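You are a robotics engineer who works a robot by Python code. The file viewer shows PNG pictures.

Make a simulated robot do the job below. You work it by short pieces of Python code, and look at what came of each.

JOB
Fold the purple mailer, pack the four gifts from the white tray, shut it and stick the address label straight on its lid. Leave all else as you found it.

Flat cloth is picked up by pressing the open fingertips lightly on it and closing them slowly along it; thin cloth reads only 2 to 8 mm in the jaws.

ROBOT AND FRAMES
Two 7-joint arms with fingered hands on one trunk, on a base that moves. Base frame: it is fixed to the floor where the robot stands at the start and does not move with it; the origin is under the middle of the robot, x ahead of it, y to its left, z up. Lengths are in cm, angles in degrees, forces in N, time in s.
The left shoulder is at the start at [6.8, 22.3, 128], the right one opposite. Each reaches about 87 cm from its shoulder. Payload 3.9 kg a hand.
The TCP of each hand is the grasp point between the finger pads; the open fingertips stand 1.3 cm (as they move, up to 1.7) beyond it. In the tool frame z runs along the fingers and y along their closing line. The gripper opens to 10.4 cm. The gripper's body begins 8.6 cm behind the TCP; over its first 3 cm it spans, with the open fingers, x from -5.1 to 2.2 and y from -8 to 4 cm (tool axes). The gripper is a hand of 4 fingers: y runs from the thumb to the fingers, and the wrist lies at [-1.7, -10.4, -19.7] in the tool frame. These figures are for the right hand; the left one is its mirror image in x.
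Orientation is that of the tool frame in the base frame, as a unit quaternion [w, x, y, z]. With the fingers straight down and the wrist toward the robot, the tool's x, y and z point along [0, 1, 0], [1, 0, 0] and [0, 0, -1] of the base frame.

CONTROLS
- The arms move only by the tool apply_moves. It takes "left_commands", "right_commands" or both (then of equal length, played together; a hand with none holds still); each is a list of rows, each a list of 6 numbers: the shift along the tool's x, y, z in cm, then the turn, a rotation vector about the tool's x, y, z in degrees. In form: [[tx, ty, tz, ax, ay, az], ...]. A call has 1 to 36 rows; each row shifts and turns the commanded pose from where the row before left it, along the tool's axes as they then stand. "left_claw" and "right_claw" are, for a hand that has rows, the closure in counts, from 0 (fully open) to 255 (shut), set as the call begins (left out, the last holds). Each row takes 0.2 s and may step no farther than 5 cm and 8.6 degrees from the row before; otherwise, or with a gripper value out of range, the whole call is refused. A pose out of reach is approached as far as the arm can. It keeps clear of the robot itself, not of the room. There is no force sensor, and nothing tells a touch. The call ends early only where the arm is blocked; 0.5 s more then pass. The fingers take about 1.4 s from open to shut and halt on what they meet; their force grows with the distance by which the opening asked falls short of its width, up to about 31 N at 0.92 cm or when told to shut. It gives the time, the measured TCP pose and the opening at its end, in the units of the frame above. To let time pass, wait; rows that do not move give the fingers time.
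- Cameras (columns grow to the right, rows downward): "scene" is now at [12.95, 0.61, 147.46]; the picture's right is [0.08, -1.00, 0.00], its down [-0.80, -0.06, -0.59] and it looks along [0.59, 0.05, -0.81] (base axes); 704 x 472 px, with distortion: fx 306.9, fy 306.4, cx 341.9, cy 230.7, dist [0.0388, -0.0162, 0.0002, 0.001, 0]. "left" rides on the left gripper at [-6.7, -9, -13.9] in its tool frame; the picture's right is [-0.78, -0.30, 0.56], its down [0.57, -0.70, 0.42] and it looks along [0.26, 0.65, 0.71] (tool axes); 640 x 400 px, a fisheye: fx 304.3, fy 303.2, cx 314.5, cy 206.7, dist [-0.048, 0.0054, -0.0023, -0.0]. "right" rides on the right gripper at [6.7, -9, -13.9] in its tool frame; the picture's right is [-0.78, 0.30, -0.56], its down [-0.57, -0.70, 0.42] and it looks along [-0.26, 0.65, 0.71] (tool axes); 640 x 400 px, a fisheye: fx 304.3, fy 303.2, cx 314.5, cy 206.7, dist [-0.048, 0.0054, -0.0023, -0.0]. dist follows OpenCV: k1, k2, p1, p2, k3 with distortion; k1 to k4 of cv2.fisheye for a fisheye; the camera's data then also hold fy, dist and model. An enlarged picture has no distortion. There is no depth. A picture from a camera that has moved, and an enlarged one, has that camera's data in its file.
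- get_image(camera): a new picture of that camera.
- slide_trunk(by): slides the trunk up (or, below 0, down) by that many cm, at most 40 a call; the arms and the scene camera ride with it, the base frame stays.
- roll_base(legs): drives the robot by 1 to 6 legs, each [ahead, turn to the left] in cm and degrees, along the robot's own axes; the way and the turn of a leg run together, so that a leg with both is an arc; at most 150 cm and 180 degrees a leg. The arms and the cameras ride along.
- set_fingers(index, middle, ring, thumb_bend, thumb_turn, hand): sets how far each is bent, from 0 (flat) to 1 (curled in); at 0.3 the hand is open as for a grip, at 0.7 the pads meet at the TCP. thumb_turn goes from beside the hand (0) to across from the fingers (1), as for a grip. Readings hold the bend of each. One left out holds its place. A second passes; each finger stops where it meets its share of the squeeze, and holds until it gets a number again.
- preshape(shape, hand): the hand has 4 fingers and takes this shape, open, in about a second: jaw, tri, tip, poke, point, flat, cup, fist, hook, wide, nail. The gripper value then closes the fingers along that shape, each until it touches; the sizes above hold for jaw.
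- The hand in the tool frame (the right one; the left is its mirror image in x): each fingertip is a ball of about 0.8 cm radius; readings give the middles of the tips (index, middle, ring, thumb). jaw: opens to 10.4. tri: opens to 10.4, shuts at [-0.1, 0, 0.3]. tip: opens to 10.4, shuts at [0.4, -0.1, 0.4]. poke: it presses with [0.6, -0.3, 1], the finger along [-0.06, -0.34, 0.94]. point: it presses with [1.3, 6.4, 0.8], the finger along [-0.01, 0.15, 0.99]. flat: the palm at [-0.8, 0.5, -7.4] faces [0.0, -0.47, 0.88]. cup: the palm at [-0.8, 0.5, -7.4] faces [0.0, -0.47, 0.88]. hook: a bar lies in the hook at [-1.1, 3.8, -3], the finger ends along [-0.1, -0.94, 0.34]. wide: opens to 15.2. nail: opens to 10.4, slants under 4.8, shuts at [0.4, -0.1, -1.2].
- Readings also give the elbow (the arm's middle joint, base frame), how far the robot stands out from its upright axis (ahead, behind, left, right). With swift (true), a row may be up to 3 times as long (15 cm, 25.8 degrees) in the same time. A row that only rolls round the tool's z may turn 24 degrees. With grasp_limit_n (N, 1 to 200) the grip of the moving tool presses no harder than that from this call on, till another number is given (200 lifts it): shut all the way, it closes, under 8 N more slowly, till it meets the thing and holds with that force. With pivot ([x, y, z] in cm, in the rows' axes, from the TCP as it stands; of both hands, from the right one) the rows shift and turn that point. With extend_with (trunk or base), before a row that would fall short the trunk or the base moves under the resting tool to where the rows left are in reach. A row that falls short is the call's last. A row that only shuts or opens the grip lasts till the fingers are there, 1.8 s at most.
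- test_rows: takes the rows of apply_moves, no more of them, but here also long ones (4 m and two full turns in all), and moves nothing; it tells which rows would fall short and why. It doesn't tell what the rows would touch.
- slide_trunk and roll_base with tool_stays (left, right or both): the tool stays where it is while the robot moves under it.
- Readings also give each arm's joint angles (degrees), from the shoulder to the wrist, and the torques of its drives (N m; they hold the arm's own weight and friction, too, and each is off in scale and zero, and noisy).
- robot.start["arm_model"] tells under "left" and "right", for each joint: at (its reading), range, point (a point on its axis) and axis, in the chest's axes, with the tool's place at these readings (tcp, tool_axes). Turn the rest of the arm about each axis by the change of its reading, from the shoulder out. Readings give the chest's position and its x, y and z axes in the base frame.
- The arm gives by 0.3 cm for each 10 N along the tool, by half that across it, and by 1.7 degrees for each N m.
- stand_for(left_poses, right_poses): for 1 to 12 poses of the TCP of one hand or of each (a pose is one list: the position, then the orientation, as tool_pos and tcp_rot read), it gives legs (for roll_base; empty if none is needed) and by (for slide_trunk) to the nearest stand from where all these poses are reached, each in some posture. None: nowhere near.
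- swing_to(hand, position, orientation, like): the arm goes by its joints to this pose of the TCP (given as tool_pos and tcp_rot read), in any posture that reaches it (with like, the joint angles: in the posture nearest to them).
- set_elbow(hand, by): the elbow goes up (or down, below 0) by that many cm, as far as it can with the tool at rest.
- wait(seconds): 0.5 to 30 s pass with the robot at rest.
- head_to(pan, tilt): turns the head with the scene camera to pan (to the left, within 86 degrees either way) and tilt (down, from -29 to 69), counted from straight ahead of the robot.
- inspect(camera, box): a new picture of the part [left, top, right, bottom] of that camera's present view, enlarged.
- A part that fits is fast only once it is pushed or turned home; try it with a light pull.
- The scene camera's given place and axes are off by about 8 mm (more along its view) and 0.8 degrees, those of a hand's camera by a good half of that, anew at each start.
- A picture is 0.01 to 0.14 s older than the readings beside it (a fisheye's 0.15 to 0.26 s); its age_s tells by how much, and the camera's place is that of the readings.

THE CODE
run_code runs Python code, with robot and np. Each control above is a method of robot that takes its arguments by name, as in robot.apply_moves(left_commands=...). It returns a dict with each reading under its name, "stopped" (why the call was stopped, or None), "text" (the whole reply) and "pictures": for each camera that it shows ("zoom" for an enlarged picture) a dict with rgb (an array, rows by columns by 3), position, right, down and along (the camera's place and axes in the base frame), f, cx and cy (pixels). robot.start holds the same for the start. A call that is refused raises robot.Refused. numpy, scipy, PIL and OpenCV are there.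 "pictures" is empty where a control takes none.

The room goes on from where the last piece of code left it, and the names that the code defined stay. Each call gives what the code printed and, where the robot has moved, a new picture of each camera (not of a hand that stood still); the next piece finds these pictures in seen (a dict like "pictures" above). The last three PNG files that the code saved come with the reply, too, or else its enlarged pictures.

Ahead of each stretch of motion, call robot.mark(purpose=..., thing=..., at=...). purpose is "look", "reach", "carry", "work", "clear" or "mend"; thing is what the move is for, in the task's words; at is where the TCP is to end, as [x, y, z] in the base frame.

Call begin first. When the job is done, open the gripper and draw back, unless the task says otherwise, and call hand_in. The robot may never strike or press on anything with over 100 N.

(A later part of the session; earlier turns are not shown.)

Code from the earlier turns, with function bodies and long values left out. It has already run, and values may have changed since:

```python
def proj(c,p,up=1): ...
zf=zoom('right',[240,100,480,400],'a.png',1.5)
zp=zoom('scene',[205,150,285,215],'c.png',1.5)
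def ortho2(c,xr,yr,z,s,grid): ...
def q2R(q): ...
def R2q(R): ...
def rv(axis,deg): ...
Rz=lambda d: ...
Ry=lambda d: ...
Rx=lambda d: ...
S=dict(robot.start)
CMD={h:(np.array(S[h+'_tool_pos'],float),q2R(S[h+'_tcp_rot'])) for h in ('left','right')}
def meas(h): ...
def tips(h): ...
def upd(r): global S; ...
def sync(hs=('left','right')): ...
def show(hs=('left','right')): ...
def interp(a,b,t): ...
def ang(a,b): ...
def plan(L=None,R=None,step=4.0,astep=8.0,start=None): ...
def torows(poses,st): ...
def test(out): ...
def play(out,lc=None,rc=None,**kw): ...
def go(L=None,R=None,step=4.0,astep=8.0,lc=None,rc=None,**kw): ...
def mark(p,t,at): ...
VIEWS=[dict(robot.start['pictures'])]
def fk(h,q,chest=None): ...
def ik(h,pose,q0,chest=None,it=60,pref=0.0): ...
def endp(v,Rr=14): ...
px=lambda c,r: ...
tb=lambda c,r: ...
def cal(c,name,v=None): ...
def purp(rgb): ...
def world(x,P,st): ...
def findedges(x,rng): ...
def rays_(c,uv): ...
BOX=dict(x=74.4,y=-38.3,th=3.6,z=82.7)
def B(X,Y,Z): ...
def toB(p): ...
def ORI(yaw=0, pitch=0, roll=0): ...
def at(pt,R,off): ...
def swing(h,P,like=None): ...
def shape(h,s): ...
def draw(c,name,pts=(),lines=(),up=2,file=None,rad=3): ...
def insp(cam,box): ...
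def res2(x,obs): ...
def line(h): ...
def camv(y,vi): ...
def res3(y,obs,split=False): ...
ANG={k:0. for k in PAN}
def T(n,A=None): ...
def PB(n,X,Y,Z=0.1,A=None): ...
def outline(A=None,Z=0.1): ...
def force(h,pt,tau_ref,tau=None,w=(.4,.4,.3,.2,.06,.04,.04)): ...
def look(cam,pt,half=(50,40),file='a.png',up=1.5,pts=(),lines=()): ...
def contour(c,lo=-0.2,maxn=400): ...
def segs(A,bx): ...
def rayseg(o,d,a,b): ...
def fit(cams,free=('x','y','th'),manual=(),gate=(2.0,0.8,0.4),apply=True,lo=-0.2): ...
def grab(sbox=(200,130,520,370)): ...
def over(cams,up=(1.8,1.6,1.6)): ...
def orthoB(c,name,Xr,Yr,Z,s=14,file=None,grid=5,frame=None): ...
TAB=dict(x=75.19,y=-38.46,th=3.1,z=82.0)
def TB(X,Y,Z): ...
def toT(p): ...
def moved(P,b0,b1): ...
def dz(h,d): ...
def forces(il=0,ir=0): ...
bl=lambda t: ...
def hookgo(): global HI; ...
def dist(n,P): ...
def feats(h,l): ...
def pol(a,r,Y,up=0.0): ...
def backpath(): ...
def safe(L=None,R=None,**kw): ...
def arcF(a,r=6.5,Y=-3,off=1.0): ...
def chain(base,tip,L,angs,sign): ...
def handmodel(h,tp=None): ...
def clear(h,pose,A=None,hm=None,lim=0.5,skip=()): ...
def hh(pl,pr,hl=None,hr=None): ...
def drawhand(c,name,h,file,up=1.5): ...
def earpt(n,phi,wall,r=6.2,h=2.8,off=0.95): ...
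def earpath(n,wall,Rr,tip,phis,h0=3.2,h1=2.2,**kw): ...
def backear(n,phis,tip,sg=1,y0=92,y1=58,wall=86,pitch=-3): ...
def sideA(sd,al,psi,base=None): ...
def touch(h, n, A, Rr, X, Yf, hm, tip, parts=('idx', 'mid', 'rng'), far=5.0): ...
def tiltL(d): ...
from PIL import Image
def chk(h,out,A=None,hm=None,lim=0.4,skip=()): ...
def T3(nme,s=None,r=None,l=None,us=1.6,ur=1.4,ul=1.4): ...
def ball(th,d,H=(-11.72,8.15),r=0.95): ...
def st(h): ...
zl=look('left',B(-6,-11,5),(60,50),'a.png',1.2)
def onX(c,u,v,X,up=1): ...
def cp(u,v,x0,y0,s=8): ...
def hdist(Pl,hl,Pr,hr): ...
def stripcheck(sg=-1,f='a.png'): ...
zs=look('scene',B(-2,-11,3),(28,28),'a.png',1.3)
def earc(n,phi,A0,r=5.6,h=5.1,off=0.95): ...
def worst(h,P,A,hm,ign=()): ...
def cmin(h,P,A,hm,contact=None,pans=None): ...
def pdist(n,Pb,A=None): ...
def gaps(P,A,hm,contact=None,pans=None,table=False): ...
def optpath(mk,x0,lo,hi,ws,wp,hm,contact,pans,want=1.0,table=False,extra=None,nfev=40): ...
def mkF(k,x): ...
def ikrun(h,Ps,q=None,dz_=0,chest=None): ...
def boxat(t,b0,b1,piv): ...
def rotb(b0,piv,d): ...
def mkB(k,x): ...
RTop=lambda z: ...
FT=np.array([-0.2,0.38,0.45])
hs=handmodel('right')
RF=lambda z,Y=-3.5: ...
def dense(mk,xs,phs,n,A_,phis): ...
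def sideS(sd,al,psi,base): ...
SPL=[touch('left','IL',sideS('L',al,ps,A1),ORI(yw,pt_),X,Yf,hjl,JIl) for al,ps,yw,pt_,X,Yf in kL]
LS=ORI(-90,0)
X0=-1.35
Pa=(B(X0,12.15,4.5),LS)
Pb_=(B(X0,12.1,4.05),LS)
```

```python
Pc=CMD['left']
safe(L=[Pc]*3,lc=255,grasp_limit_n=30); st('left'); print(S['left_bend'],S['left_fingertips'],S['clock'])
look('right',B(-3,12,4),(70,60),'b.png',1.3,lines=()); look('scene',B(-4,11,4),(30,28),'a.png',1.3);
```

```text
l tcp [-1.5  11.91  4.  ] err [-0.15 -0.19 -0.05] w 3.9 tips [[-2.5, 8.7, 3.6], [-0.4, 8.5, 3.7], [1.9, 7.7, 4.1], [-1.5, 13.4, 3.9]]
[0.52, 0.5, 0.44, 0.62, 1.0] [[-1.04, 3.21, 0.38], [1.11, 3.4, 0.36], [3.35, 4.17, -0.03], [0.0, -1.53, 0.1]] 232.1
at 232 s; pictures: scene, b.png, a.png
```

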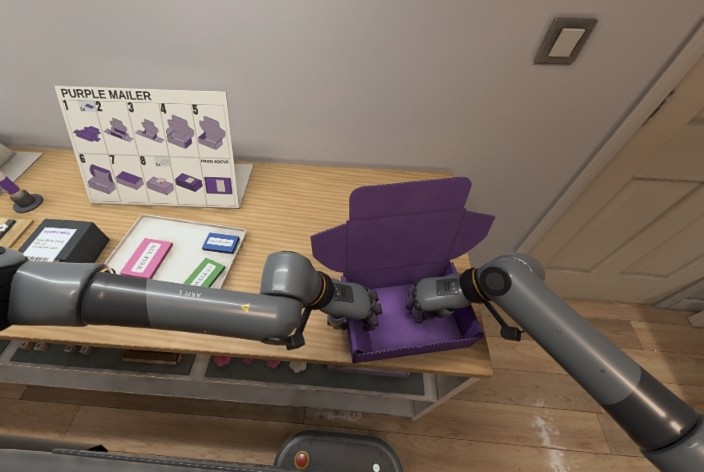

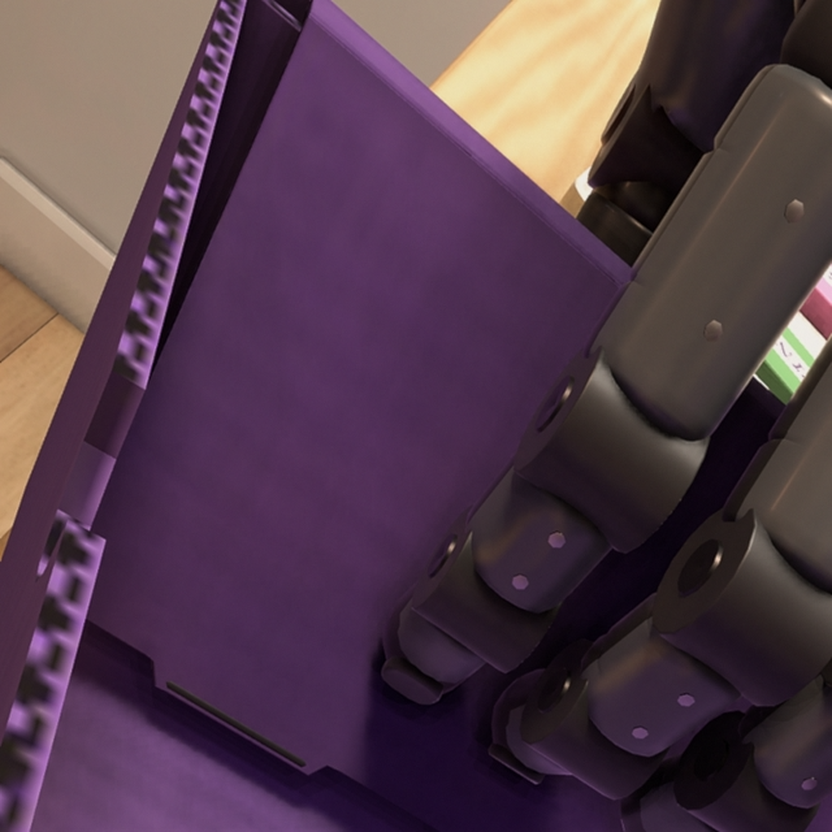

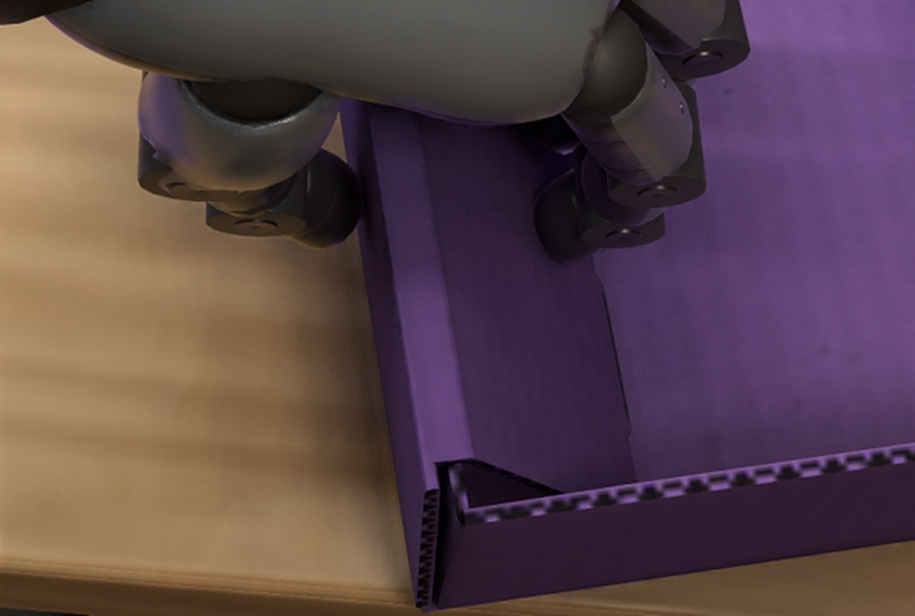

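```python
upd(robot.set_fingers(index=0.72,middle=0.72,ring=0.72,hand='left')); st('left'); print(S['left_bend'],S['left_fingertips'],S['clock'])
look('right',B(-3,12,4),(70,60),'b.png',1.3,lines=()); look('scene',B(-4,11,4),(30,28),'a.png',1.3);
```

```text
l tcp [-1.35 11.69  4.06] err [ 0.   -0.41  0.01] w 2.33 tips [[-2.3, 9.7, 3.6], [-0.3, 9.8, 3.5], [1.7, 10.1, 3.9], [-1.3, 13.4, 3.8]]
[0.59, 0.6, 0.64, 0.62, 1.0] [[-0.91, 1.98, 0.49], [1.1, 1.9, 0.55], [3.05, 1.59, 0.2], [0.07, -1.72, 0.21]] 233.4
at 233 s; pictures: scene, left, b.png, a.png
```

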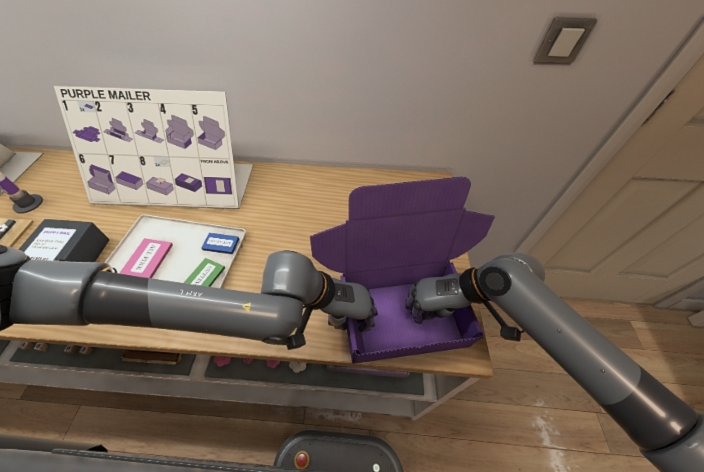

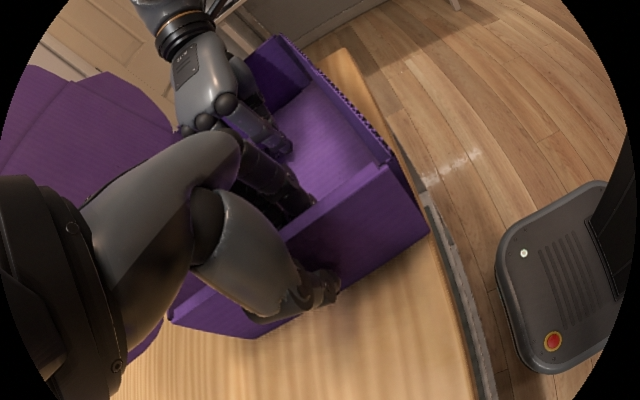

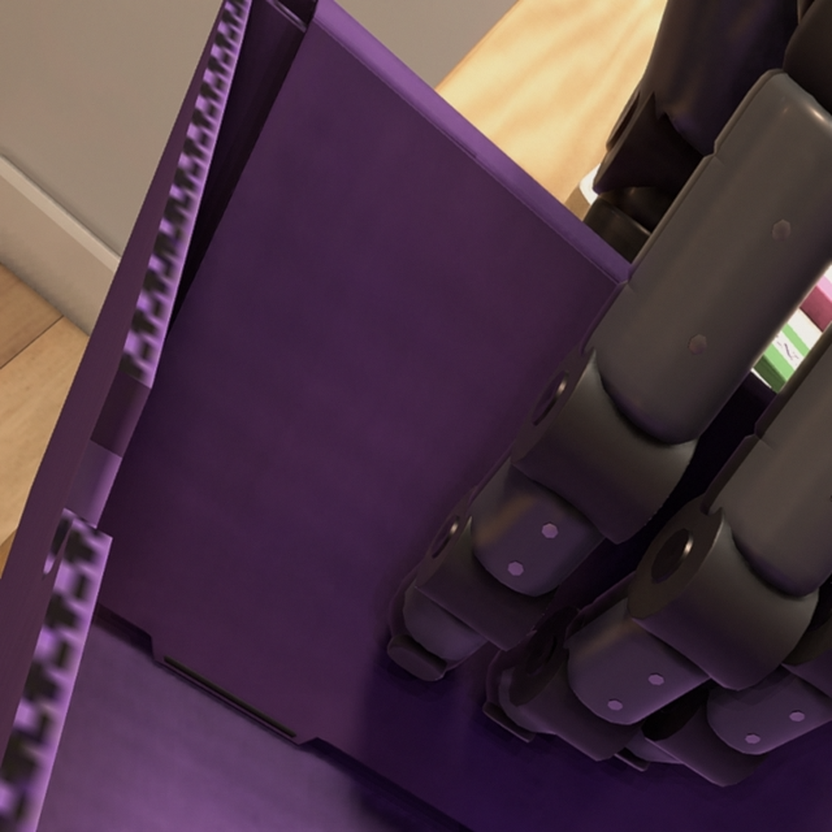

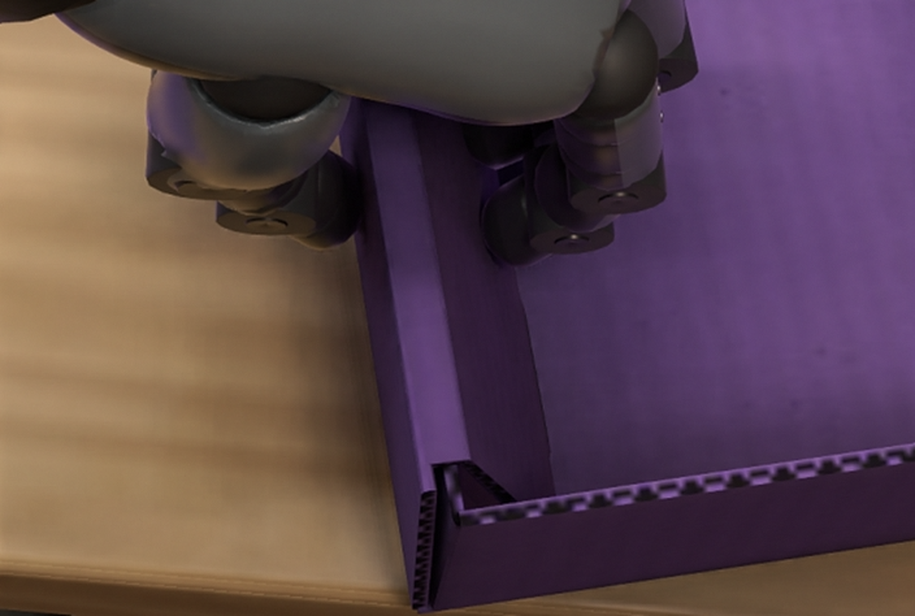

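```python
upd(robot.wait(seconds=0.6)); st('left'); print(S['left_bend'],S['left_fingertips'],S['clock']); st('right')
look('right',B(-3,12,4),(70,60),'b.png',1.3,lines=()); look('scene',B(-4,11,4),(30,28),'a.png',1.3);
```

```text
l tcp [-1.34 11.69  4.05] err [ 0.01 -0.41  0.  ] w 2.24 tips [[-2.3, 9.7, 3.6], [-0.3, 9.8, 3.5], [1.7, 10.1, 3.9], [-1.3, 13.3, 3.9]]
[0.6, 0.6, 0.64, 0.62, 1.0] [[-0.91, 1.98, 0.49], [1.1, 1.9, 0.55], [3.05, 1.59, 0.2], [0.01, -1.59, 0.19]] 234.0
r tcp [-0.92 -4.03  1.58] err [0.19 0.14 0.8 ] w 0.01 tips [[-1.4, -3.4, 1.2], [0.3, -3.9, 1.2], [2.1, -4.5, 1.5], [-0.7, -4.2, 1.4]]
at 234 s; pictures: scene, b.png, a.png
```

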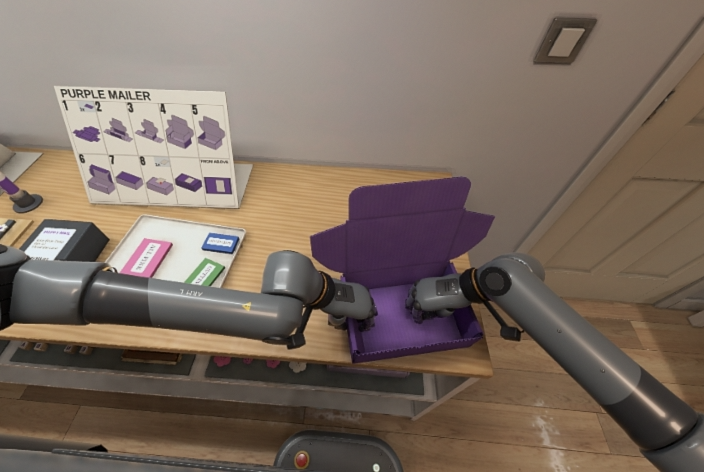

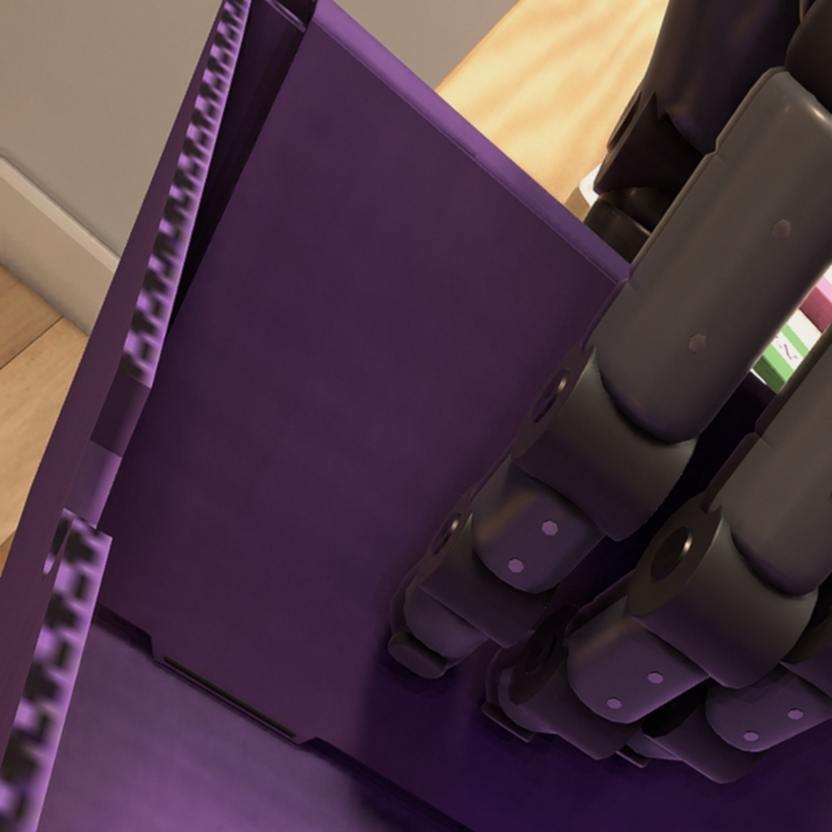

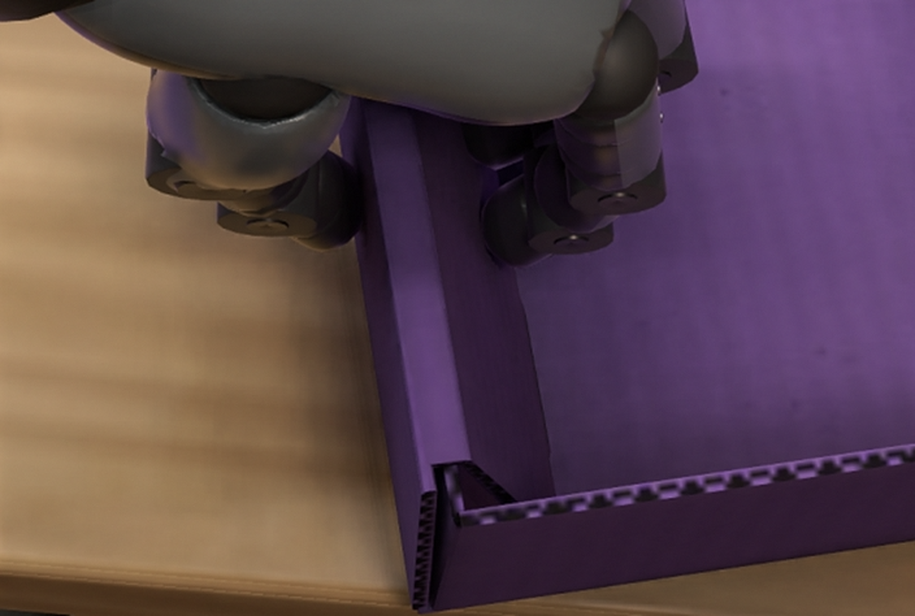

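```python
Pu=(B(X0,12.2,4.5),LS)
safe(L=[interp(CMD['left'],Pu,t) for t in(0.4,0.8,1,1)],lc=255,grasp_limit_n=30); st('left'); print(S['left_bend'],S['left_fingertips'],S['clock'])
look('right',B(-3,12,4),(70,60),'b.png',1.3,lines=()); look('scene',B(-4,11,4),(30,28),'a.png',1.3);
```

```text
l tcp [-1.48 12.1   4.26] err [-0.13 -0.1  -0.24] w 0.8 tips [[-2.3, 11.1, 3.9], [-0.3, 11.0, 3.9], [1.5, 11.0, 4.3], [-1.5, 13.1, 4.2]]
[0.7, 0.68, 0.68, 0.66, 1.0] [[-0.86, 1.04, 0.33], [1.15, 1.07, 0.39], [3.01, 1.07, -0.07], [-0.04, -0.96, 0.09]] 235.2
at 235 s; pictures: scene, left, b.png, a.png
```

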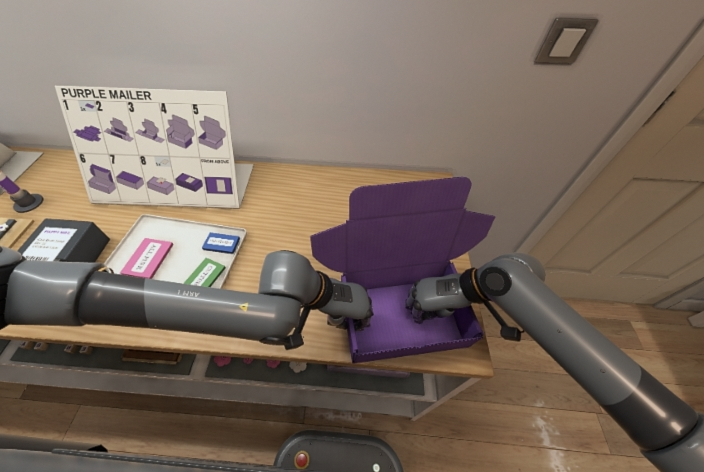

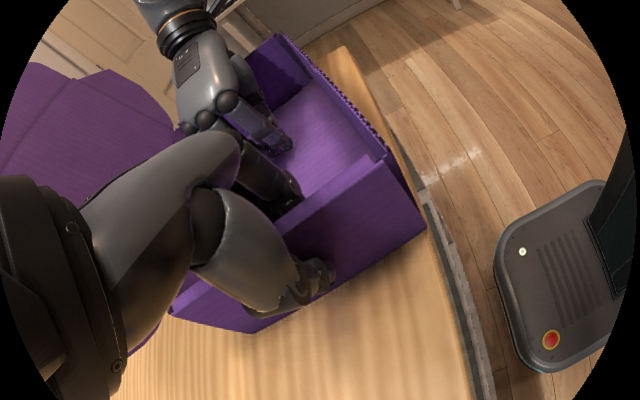

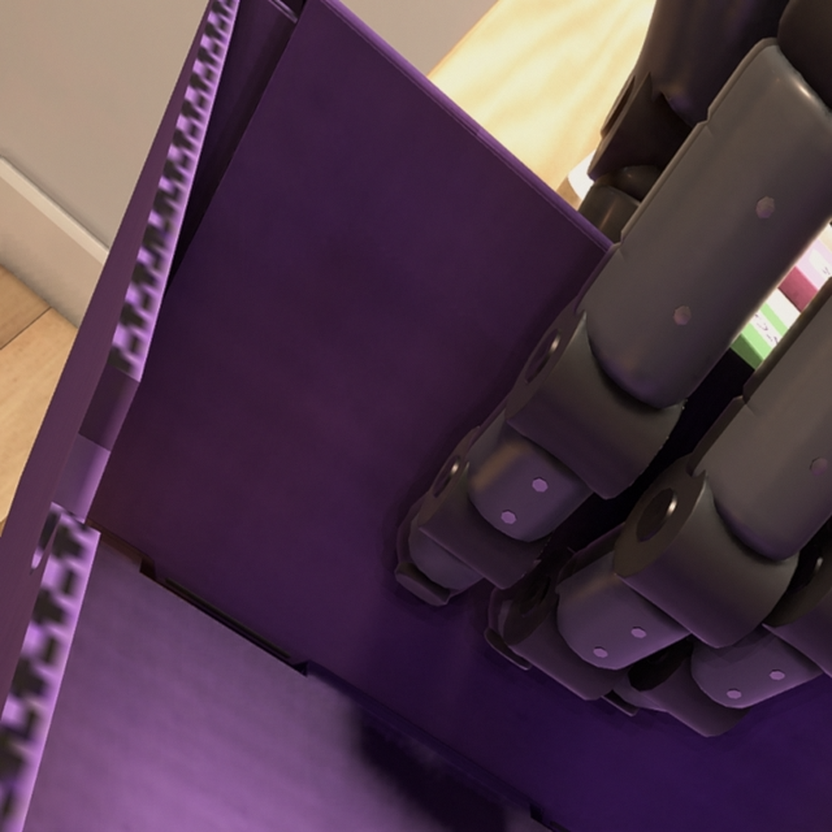

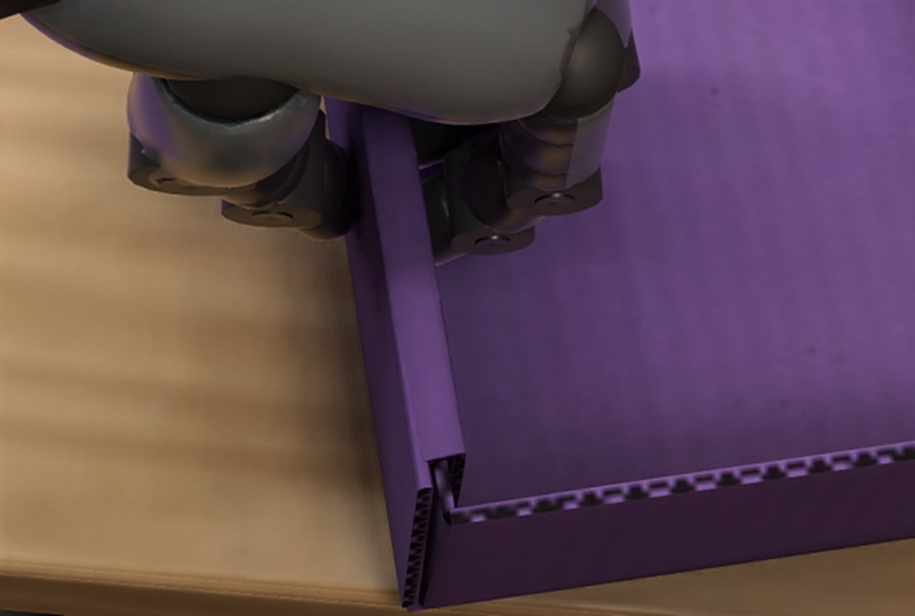

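```python
def bright(z,f,g=2.2,up=1.2):
    im=Image.fromarray(np.clip(255*(z['rgb']/255.)**0.6*1.0,0,255).astype(np.uint8)); im.resize((int(im.width*up),int(im.height*up)),Image.LANCZOS).save(f)
z=look('right',B(-4,11.5,0.5),(26,22),'a.png',1.0); bright(z,'a.png')
Pd=(B(X0,12.15,3.0),LS)
mark('work','tabs of the left inner wall',Pd[0])
safe(L=[Pd],step=0.5); st('left')
z=look('right',B(-4,11.5,0.5),(26,22),'b.png',1.0); bright(z,'b.png')
z=look('scene',B(-7.7,12,8),(8,8),'c.png',1.0); bright(z,'c.png')
```

```text
l tcp [-1.4  12.01  4.05] err [-0.05 -0.14  1.05] w 0.87 tips [[-2.1, 11.1, 3.8], [-0.3, 11.2, 3.8], [1.5, 11.0, 4.1], [-1.3, 13.1, 4.0]]
at 236 s; pictures: scene, a.png, b.png, c.png
```

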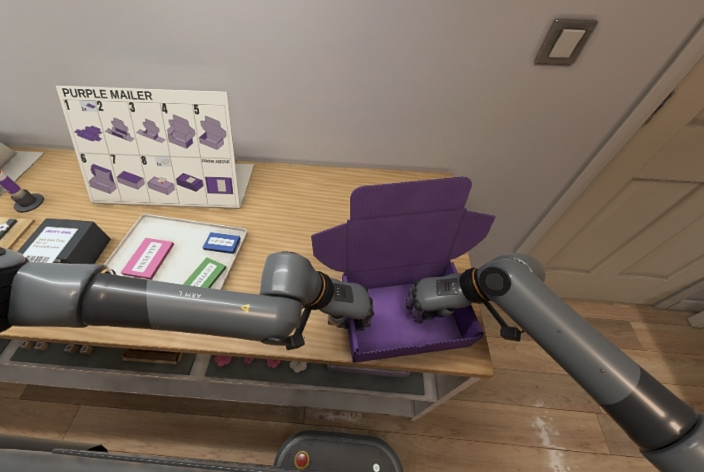

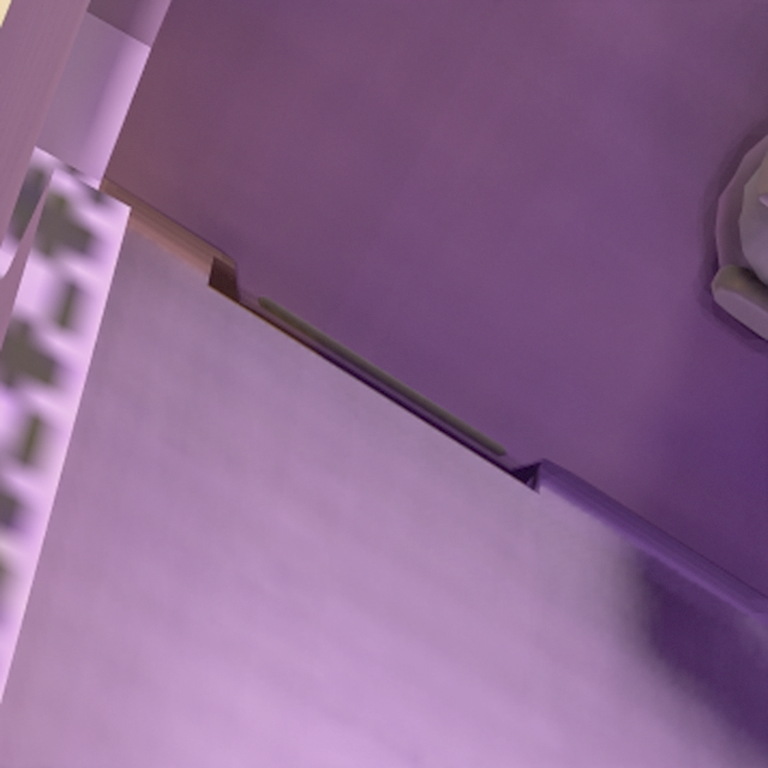

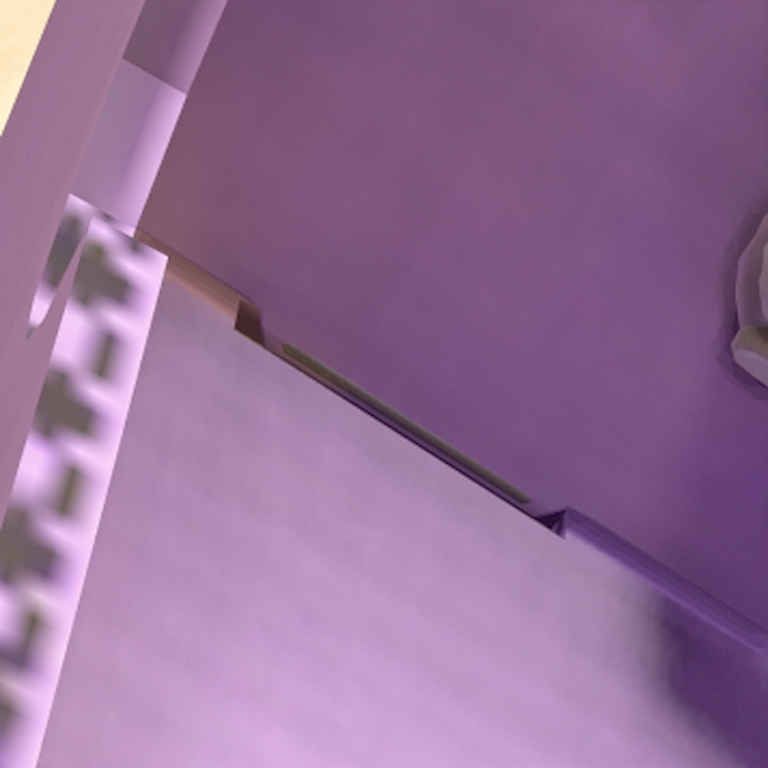

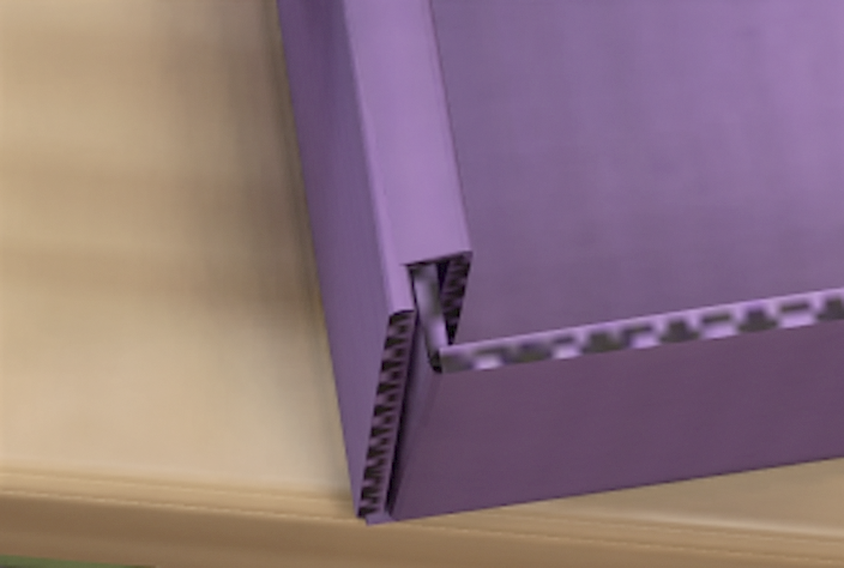

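```python
print(type(VIEWS), [(k if not isinstance(k,(tuple,list)) else k[0]) for k in (VIEWS.keys() if isinstance(VIEWS,dict) else VIEWS)] if not isinstance(VIEWS,list) or not isinstance(VIEWS[0],dict) else [list(v.keys()) for v in VIEWS])
def desc(o,d=0):
    if isinstance(o,dict) and 'rgb' in o: return ('pic',o['rgb'].shape,round(o['f']),np.round(o['position']).tolist())
    if isinstance(o,dict): return {k:desc(v,d+1) for k,v in o.items()}
    if isinstance(o,(list,tuple)): return [desc(v,d+1) for v in o]
    return str(o)[:30]
for nme in('VIEWS','Z2','Z3','Z4','P0'):
    try: print(nme,desc(globals()[nme]))
    except Exception as e: print(nme,e)
print(toT(B(0,0,0)),toT(np.array(S['chest position'])))
```

```text
<class 'list'> [['scene', 'right', 'left'], ['scene', 'right', 'left'], ['scene', 'right', 'left'], ['scene', 'right', 'left'], ['scene', 'right', 'left']]
VIEWS [{'scene': ('pic', (472, 704, 3), 307, [13.0, 1.0, 147.0]), 'right': ('pic', (400, 640, 3), 304, [32.0, -51.0, 116.0]), 'left': ('pic', (400, 640, 3), 304, [36.0, 47.0, 122.0])}, {'scene': ('pic', (472, 704, 3), 307, [13.0, 1.0, 147.0]), 'right': ('pic', (400, 640, 3), 304, [29.0, -29.0, 117.0]), 'left': ('pic', (400, 640, 3), 304, [33.0, 28.0, 121.0])}, {'scene': ('pic', (472, 704, 3), 307, [40.0, -39.0, 147.0]), 'right': ('pic', (400, 640, 3), 304, [58.0, -67.0, 117.0]), 'left': ('pic', (400, 640, 3), 304, [58.0, -10.0, 121.0])}, {'scene': ('pic', (472, 704, 3), 307, [40.0, -39.0, 147.0]), 'right': ('pic', (400, 640, 3), 304, [50.0, -39.0, 99.0]), 'left': ('pic', (400, 640, 3), 304, [65.0, -26.0, 101.0])}, {'scene': ('pic', (472, 704, 3), 307, [40.0, -39.0, 147.0]), 'right': ('pic', (400, 640, 3), 304, [50.0, -39.0, 99.0]), 'left': ('pic', (400, 640, 3), 304, [66.0, -26.0, 97.0])}]
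Z2 {'s': ('pic', (474, 704, 3), 712, [40.0, -39.0, 147.0]), 's1': ('pic', (474, 704, 3), 1169, [40.0, -39.0, 147.0]), 's2': ('pic', (474, 704, 3), 1198, [40.0, -39.0, 147.0]), 's3': ('pic', (474, 704, 3), 1314, [40.0, -39.0, 147.0]), 'r': ('pic', (640, 640, 3), 249, [58.0, -67.0, 117.0]), 'l': ('pic', (640, 640, 3), 237, [58.0, -10.0, 121.0])}
Z3 {'r': ('pic', (640, 640, 3), 248, [50.0, -39.0, 99.0]), 'l': ('pic', (640, 640, 3), 149, [65.0, -26.0, 101.0]), 'l2': ('pic', (640, 640, 3), 534, [65.0, -26.0, 101.0])}
Z4 {'l': ('pic', (400, 640, 3), 304, [66.0, -26.0, 97.0])}
P0 {'scene': ('pic', (472, 704, 3), 307, [13.0, 1.0, 147.0]), 'right': ('pic', (400, 640, 3), 304, [32.0, -51.0, 116.0]), 'left': ('pic', (400, 640, 3), 304, [36.0, 47.0, 122.0])}
[ -7.34 -10.77   0.  ] [-48.23   1.28  47.93]
at 236 s; pictures: none, as the robot has not moved
```

```python
orthoB(VIEWS[2]['scene'],'scene',(-20,25),(20,85),1.2,s=16,file='a.png',frame=TAB)
orthoB(VIEWS[1]['left'],'left',(-20,25),(20,85),1.2,s=16,file='b.png',frame=TAB)
orthoB(VIEWS[2]['left'],'left',(-20,25),(20,85),1.2,s=16,file='c.png',frame=TAB); print(desc(zs),desc(zl),desc(zp),desc(zf))
```

```text
('pic', (474, 704, 3), 2611, [40.0, -39.0, 150.0]) ('pic', (640, 640, 3), 1536, [52.0, -40.0, 98.0]) ('pic', (474, 704, 3), 2237, [13.0, 1.0, 147.0]) ('pic', (640, 640, 3), 485, [32.0, -51.0, 116.0])
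at 236 s; pictures: a.png, b.png, c.png
```

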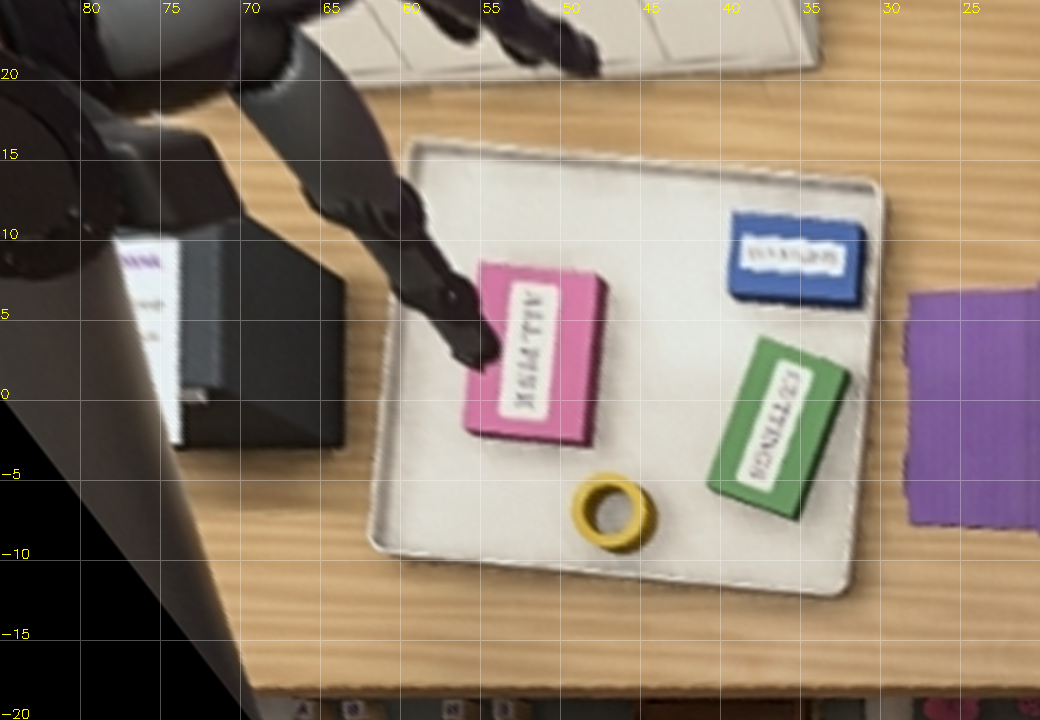

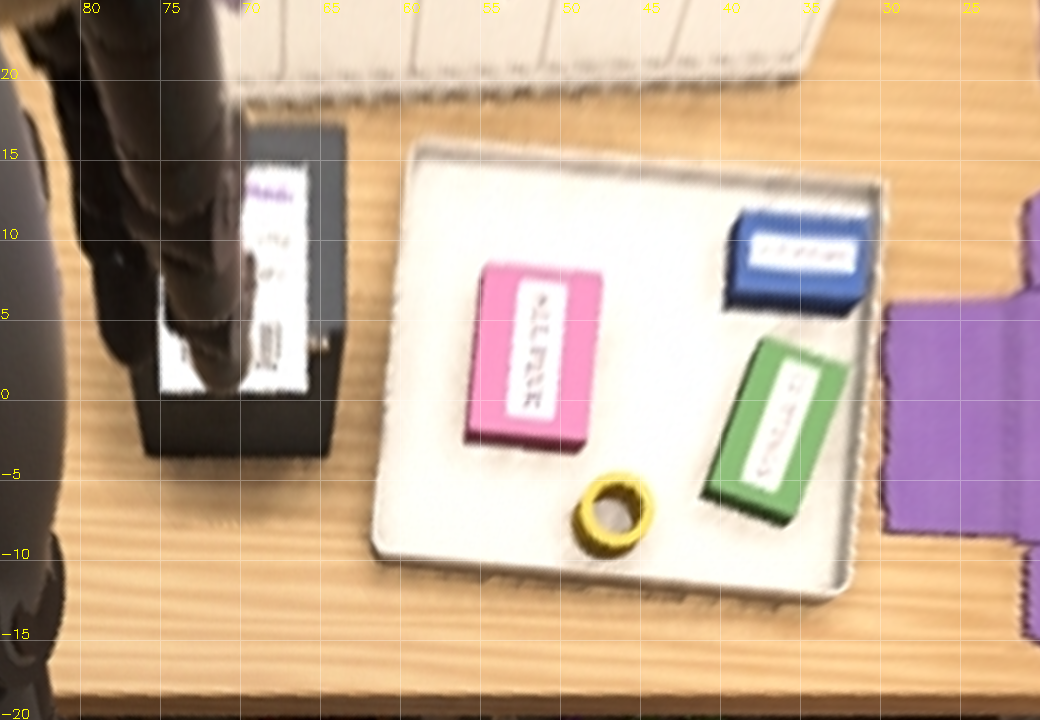

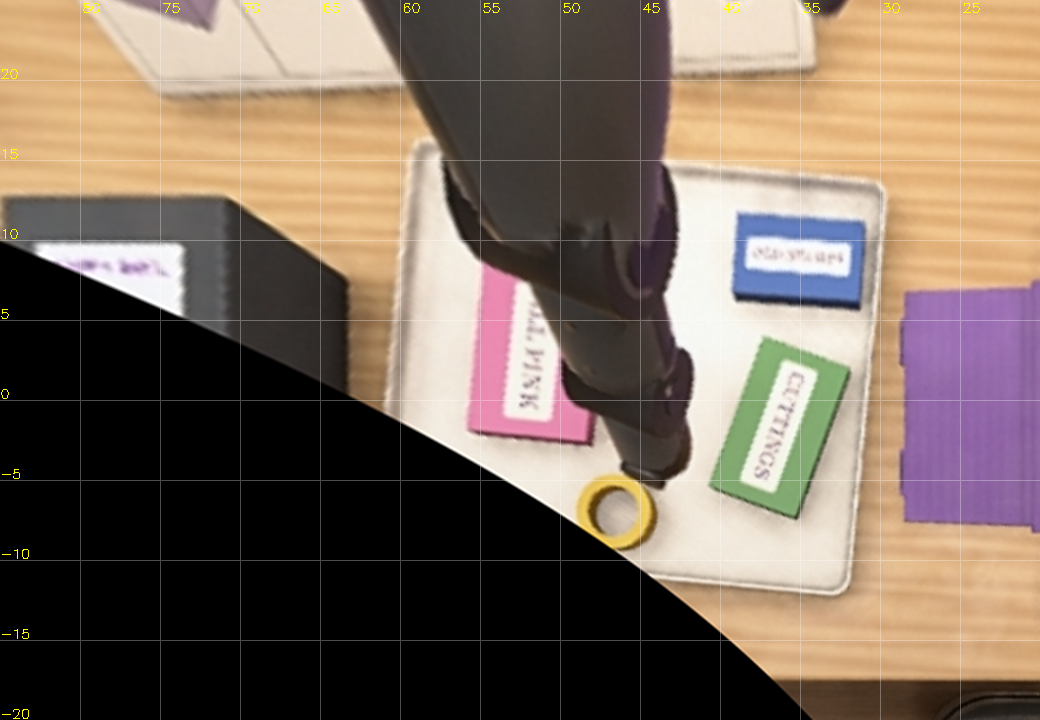

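```python
ANG.update(OL=90,SL=85,IL=95,FeL=90,BeL=90)
BOXc=dict(BOX); cN=TB(-4.3,1.0,0); BOXd=dict(BOX,x=float(cN[0]),y=float(cN[1]),th=TAB['th'])
Ln=(B(X0,12.05,4.2),LS); Lend=moved(Ln,BOXc,BOXd)
p_a,p_b=toT(Ln[0]),toT(Lend[0]); print(p_a,p_b)
Ls=[]
for t in(0.1,0.25,0.42,0.6,0.77,0.92,1):
    fx=1-(1-t)**1.7; Ls.append((TB(p_a[0]+(p_b[0]-p_a[0])*fx,p_a[1]+(p_b[1]-p_a[1])*t,4.2),interp(Ln,Lend,min(1,t*1.4))[1]))
Rup=[(CMD['right'][0]+[0,0,3.5],CMD['right'][1]),at(B(-1.2,-4.5,8),ORI(73,3),FT),at(B(-1.8,-7,12.2),ORI(75,6),FT)]
BOX.update(BOXd); Rpark=at(B(4,-26,24),ORI(90,35),FT); BOX.update(BOXc)
Rs=[interp(Rup[-1],Rpark,t) for t in(0.12,0.28,0.45,0.62,0.78,0.92,1)]
out=plan(L=[Ln,Ln,Ln]+Ls,R=Rup+Rs,step=4.6); chk('right',{'right':out['right'][:5]},None,hs,0.8,skip=('floor',)); t_=test(out); print(t_[:100],len(out['left']))
mark('carry','purple mailer, back onto the table next to the tray',Lend[0])
safe(L=[Ln,Ln,Ln]+Ls,R=Rup+Rs,step=4.6)
BOX.update(BOXd); st('left'); print(S['left_joint angles'],S['right_joint angles'])
C=grab((230,130,520,380)); fit(C,free=('x','y','th'),lo=-0.04,gate=(3,1.2,0.5)); fit(C,free=('x','y','th','F','B','lid'),lo=-0.04,gate=(0.8,0.4)); over(C); print(toT(B(0,0,0)))
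```

```text
[-11.28   0.7    4.2 ] [-5.65 13.05  4.2 ]
every row is in reach
left fingertips at the last pose, as now bent (base frame): [[68.1, -26.8, 85. 11
l tcp [-1.31 11.75  4.06] err [ 0.04 -0.3  -0.14] w 0.76 tips [[-2.0, 10.8, 3.8], [-0.2, 11.0, 3.8], [1.6, 10.8, 4.1], [-1.3, 12.7, 4.0]]
[62.1, 67.4, -96.9, 117.1, 95.3, -25.2, -43.0] [9.7, 50.5, 6.4, 96.7, 123.1, -92.3, -71.1]
fit {'x': 70.96, 'y': -37.81, 'th': 4.73} n [(275, 400), (244, 400), (289, 400)] rms 0.21 
fit {'x': 71.48, 'y': -37.77, 'th': 4.85, 'F': 85.32, 'B': 85.22, 'lid': -1.65} n [(280, 400), (295, 400), (319, 400)] rms 0.13 
[-3.67  0.89  0.  ]
at 240 s; pictures: scene, right, left, a.png, b.png, c.png
```

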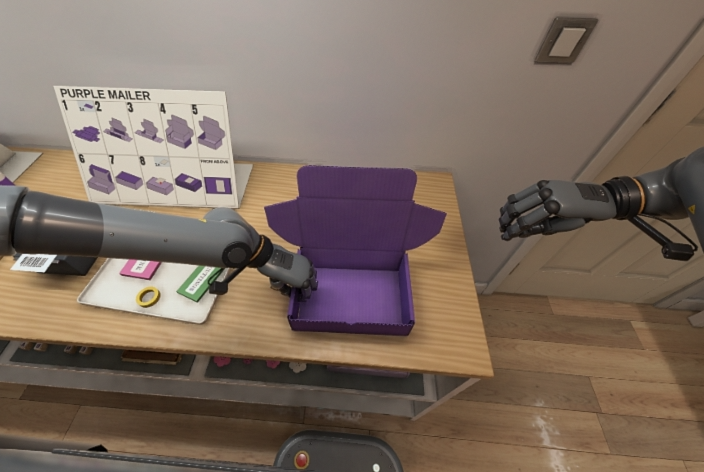

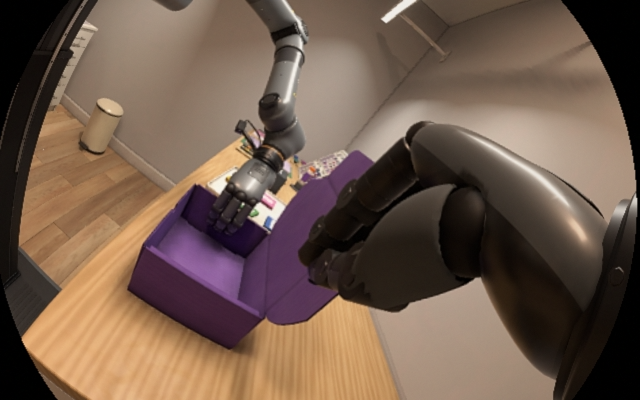

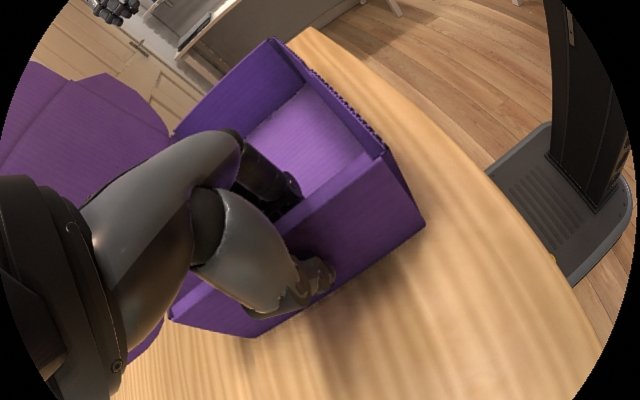

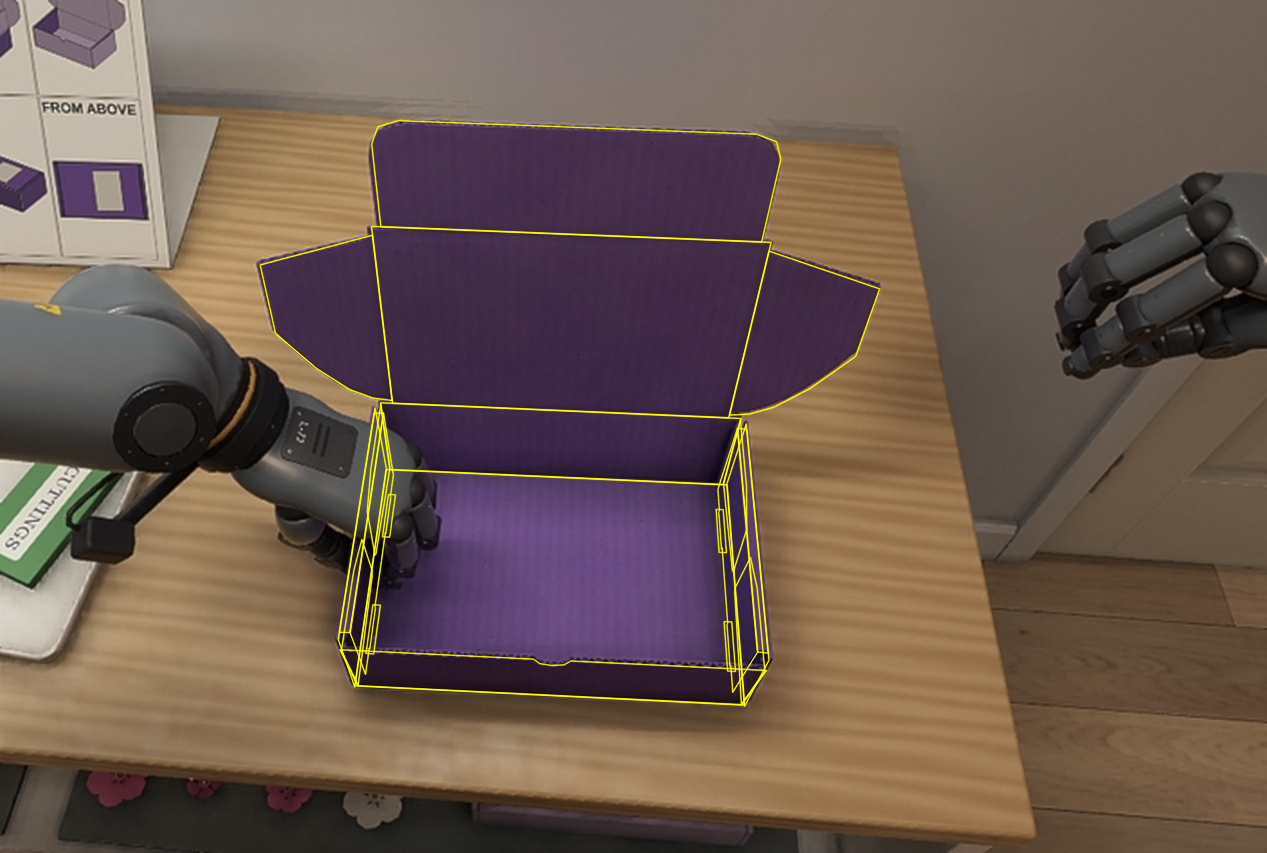

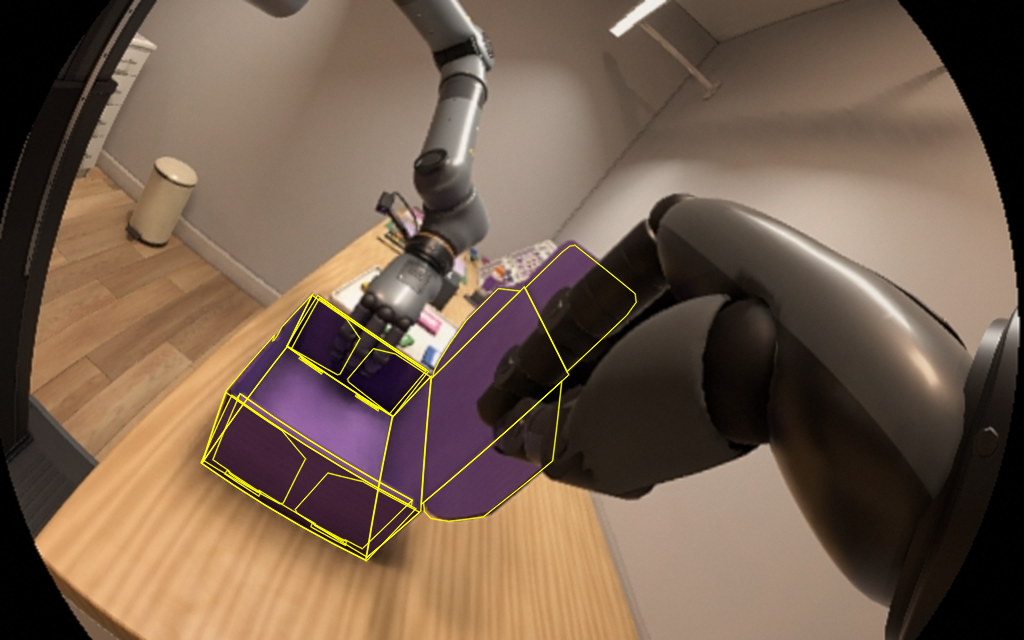

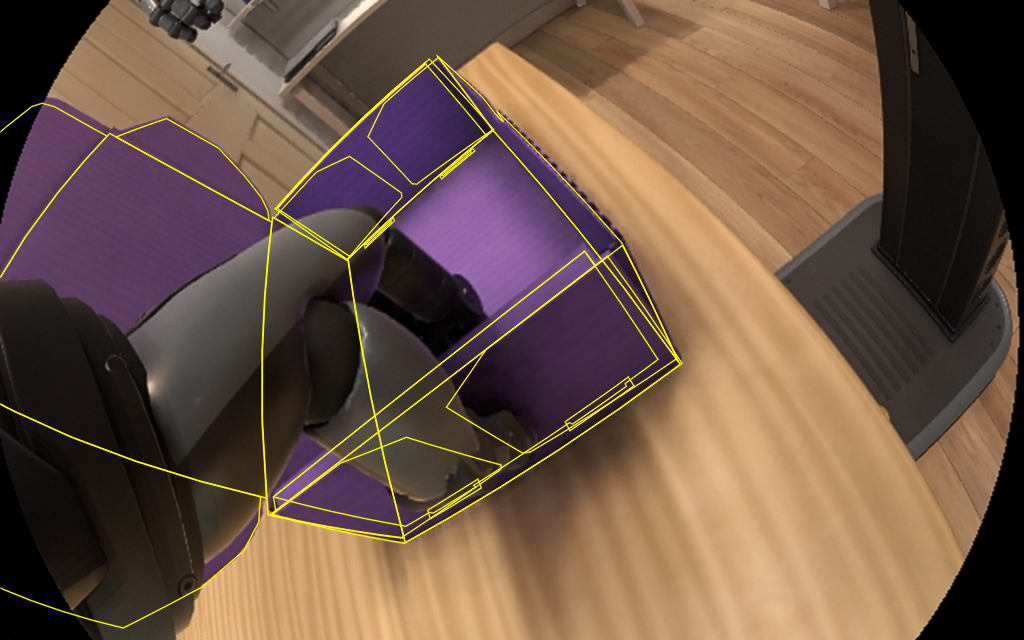

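```python
st('left'); LS=ORI(-90,0); pc=toB(meas('left')[0]); print(pc)
LTop=lambda z: at(B(-0.6,11.85,z),LS,[1.1,0.4,0.42])
mark('work','top of the left wall, to seat the tabs',LTop(7.7)[0])
safe(L=[(B(pc[0],12.15,4.2),LS),(B(pc[0],12.2,4.6),LS),(B(pc[0],12.2,7.4),LS),(B(-1.8,12.25,10.4),LS)],lc=180,step=3.2)
z=look('right',B(-4,11.5,0.5),(16,14),'a.png',1.0); bright(z,'a.png')
safe(L=[LTop(10.0),LTop(9.9),LTop(9.7)],lc=255)
safe(L=[LTop(7.7)],step=0.7); st('left')
z=look('right',B(-4,11.5,0.5),(16,14),'b.png',1.0); bright(z,'b.png')
z=look('left',B(-4,-11.5,0.5),(20,16),'c.png',1.0); bright(z,'c.png')
```

```text
l tcp [-1.58 11.92  4.06] err [ 0.03 -0.3  -0.14] w 0.76 tips [[-2.3, 11.0, 3.8], [-0.5, 11.1, 3.8], [1.3, 10.9, 4.1], [-1.6, 12.8, 4.0]]
[-1.58 11.92  4.06]
l tcp [-1.52 11.84  9.02] err [ 0.18 -0.41  0.9 ] w 0.0 tips [[-2.2, 11.5, 8.6], [-0.4, 11.7, 8.9], [1.5, 11.7, 9.0], [-1.4, 12.0, 8.9]]
at 247 s; pictures: scene, left, a.png, b.png, c.png
```

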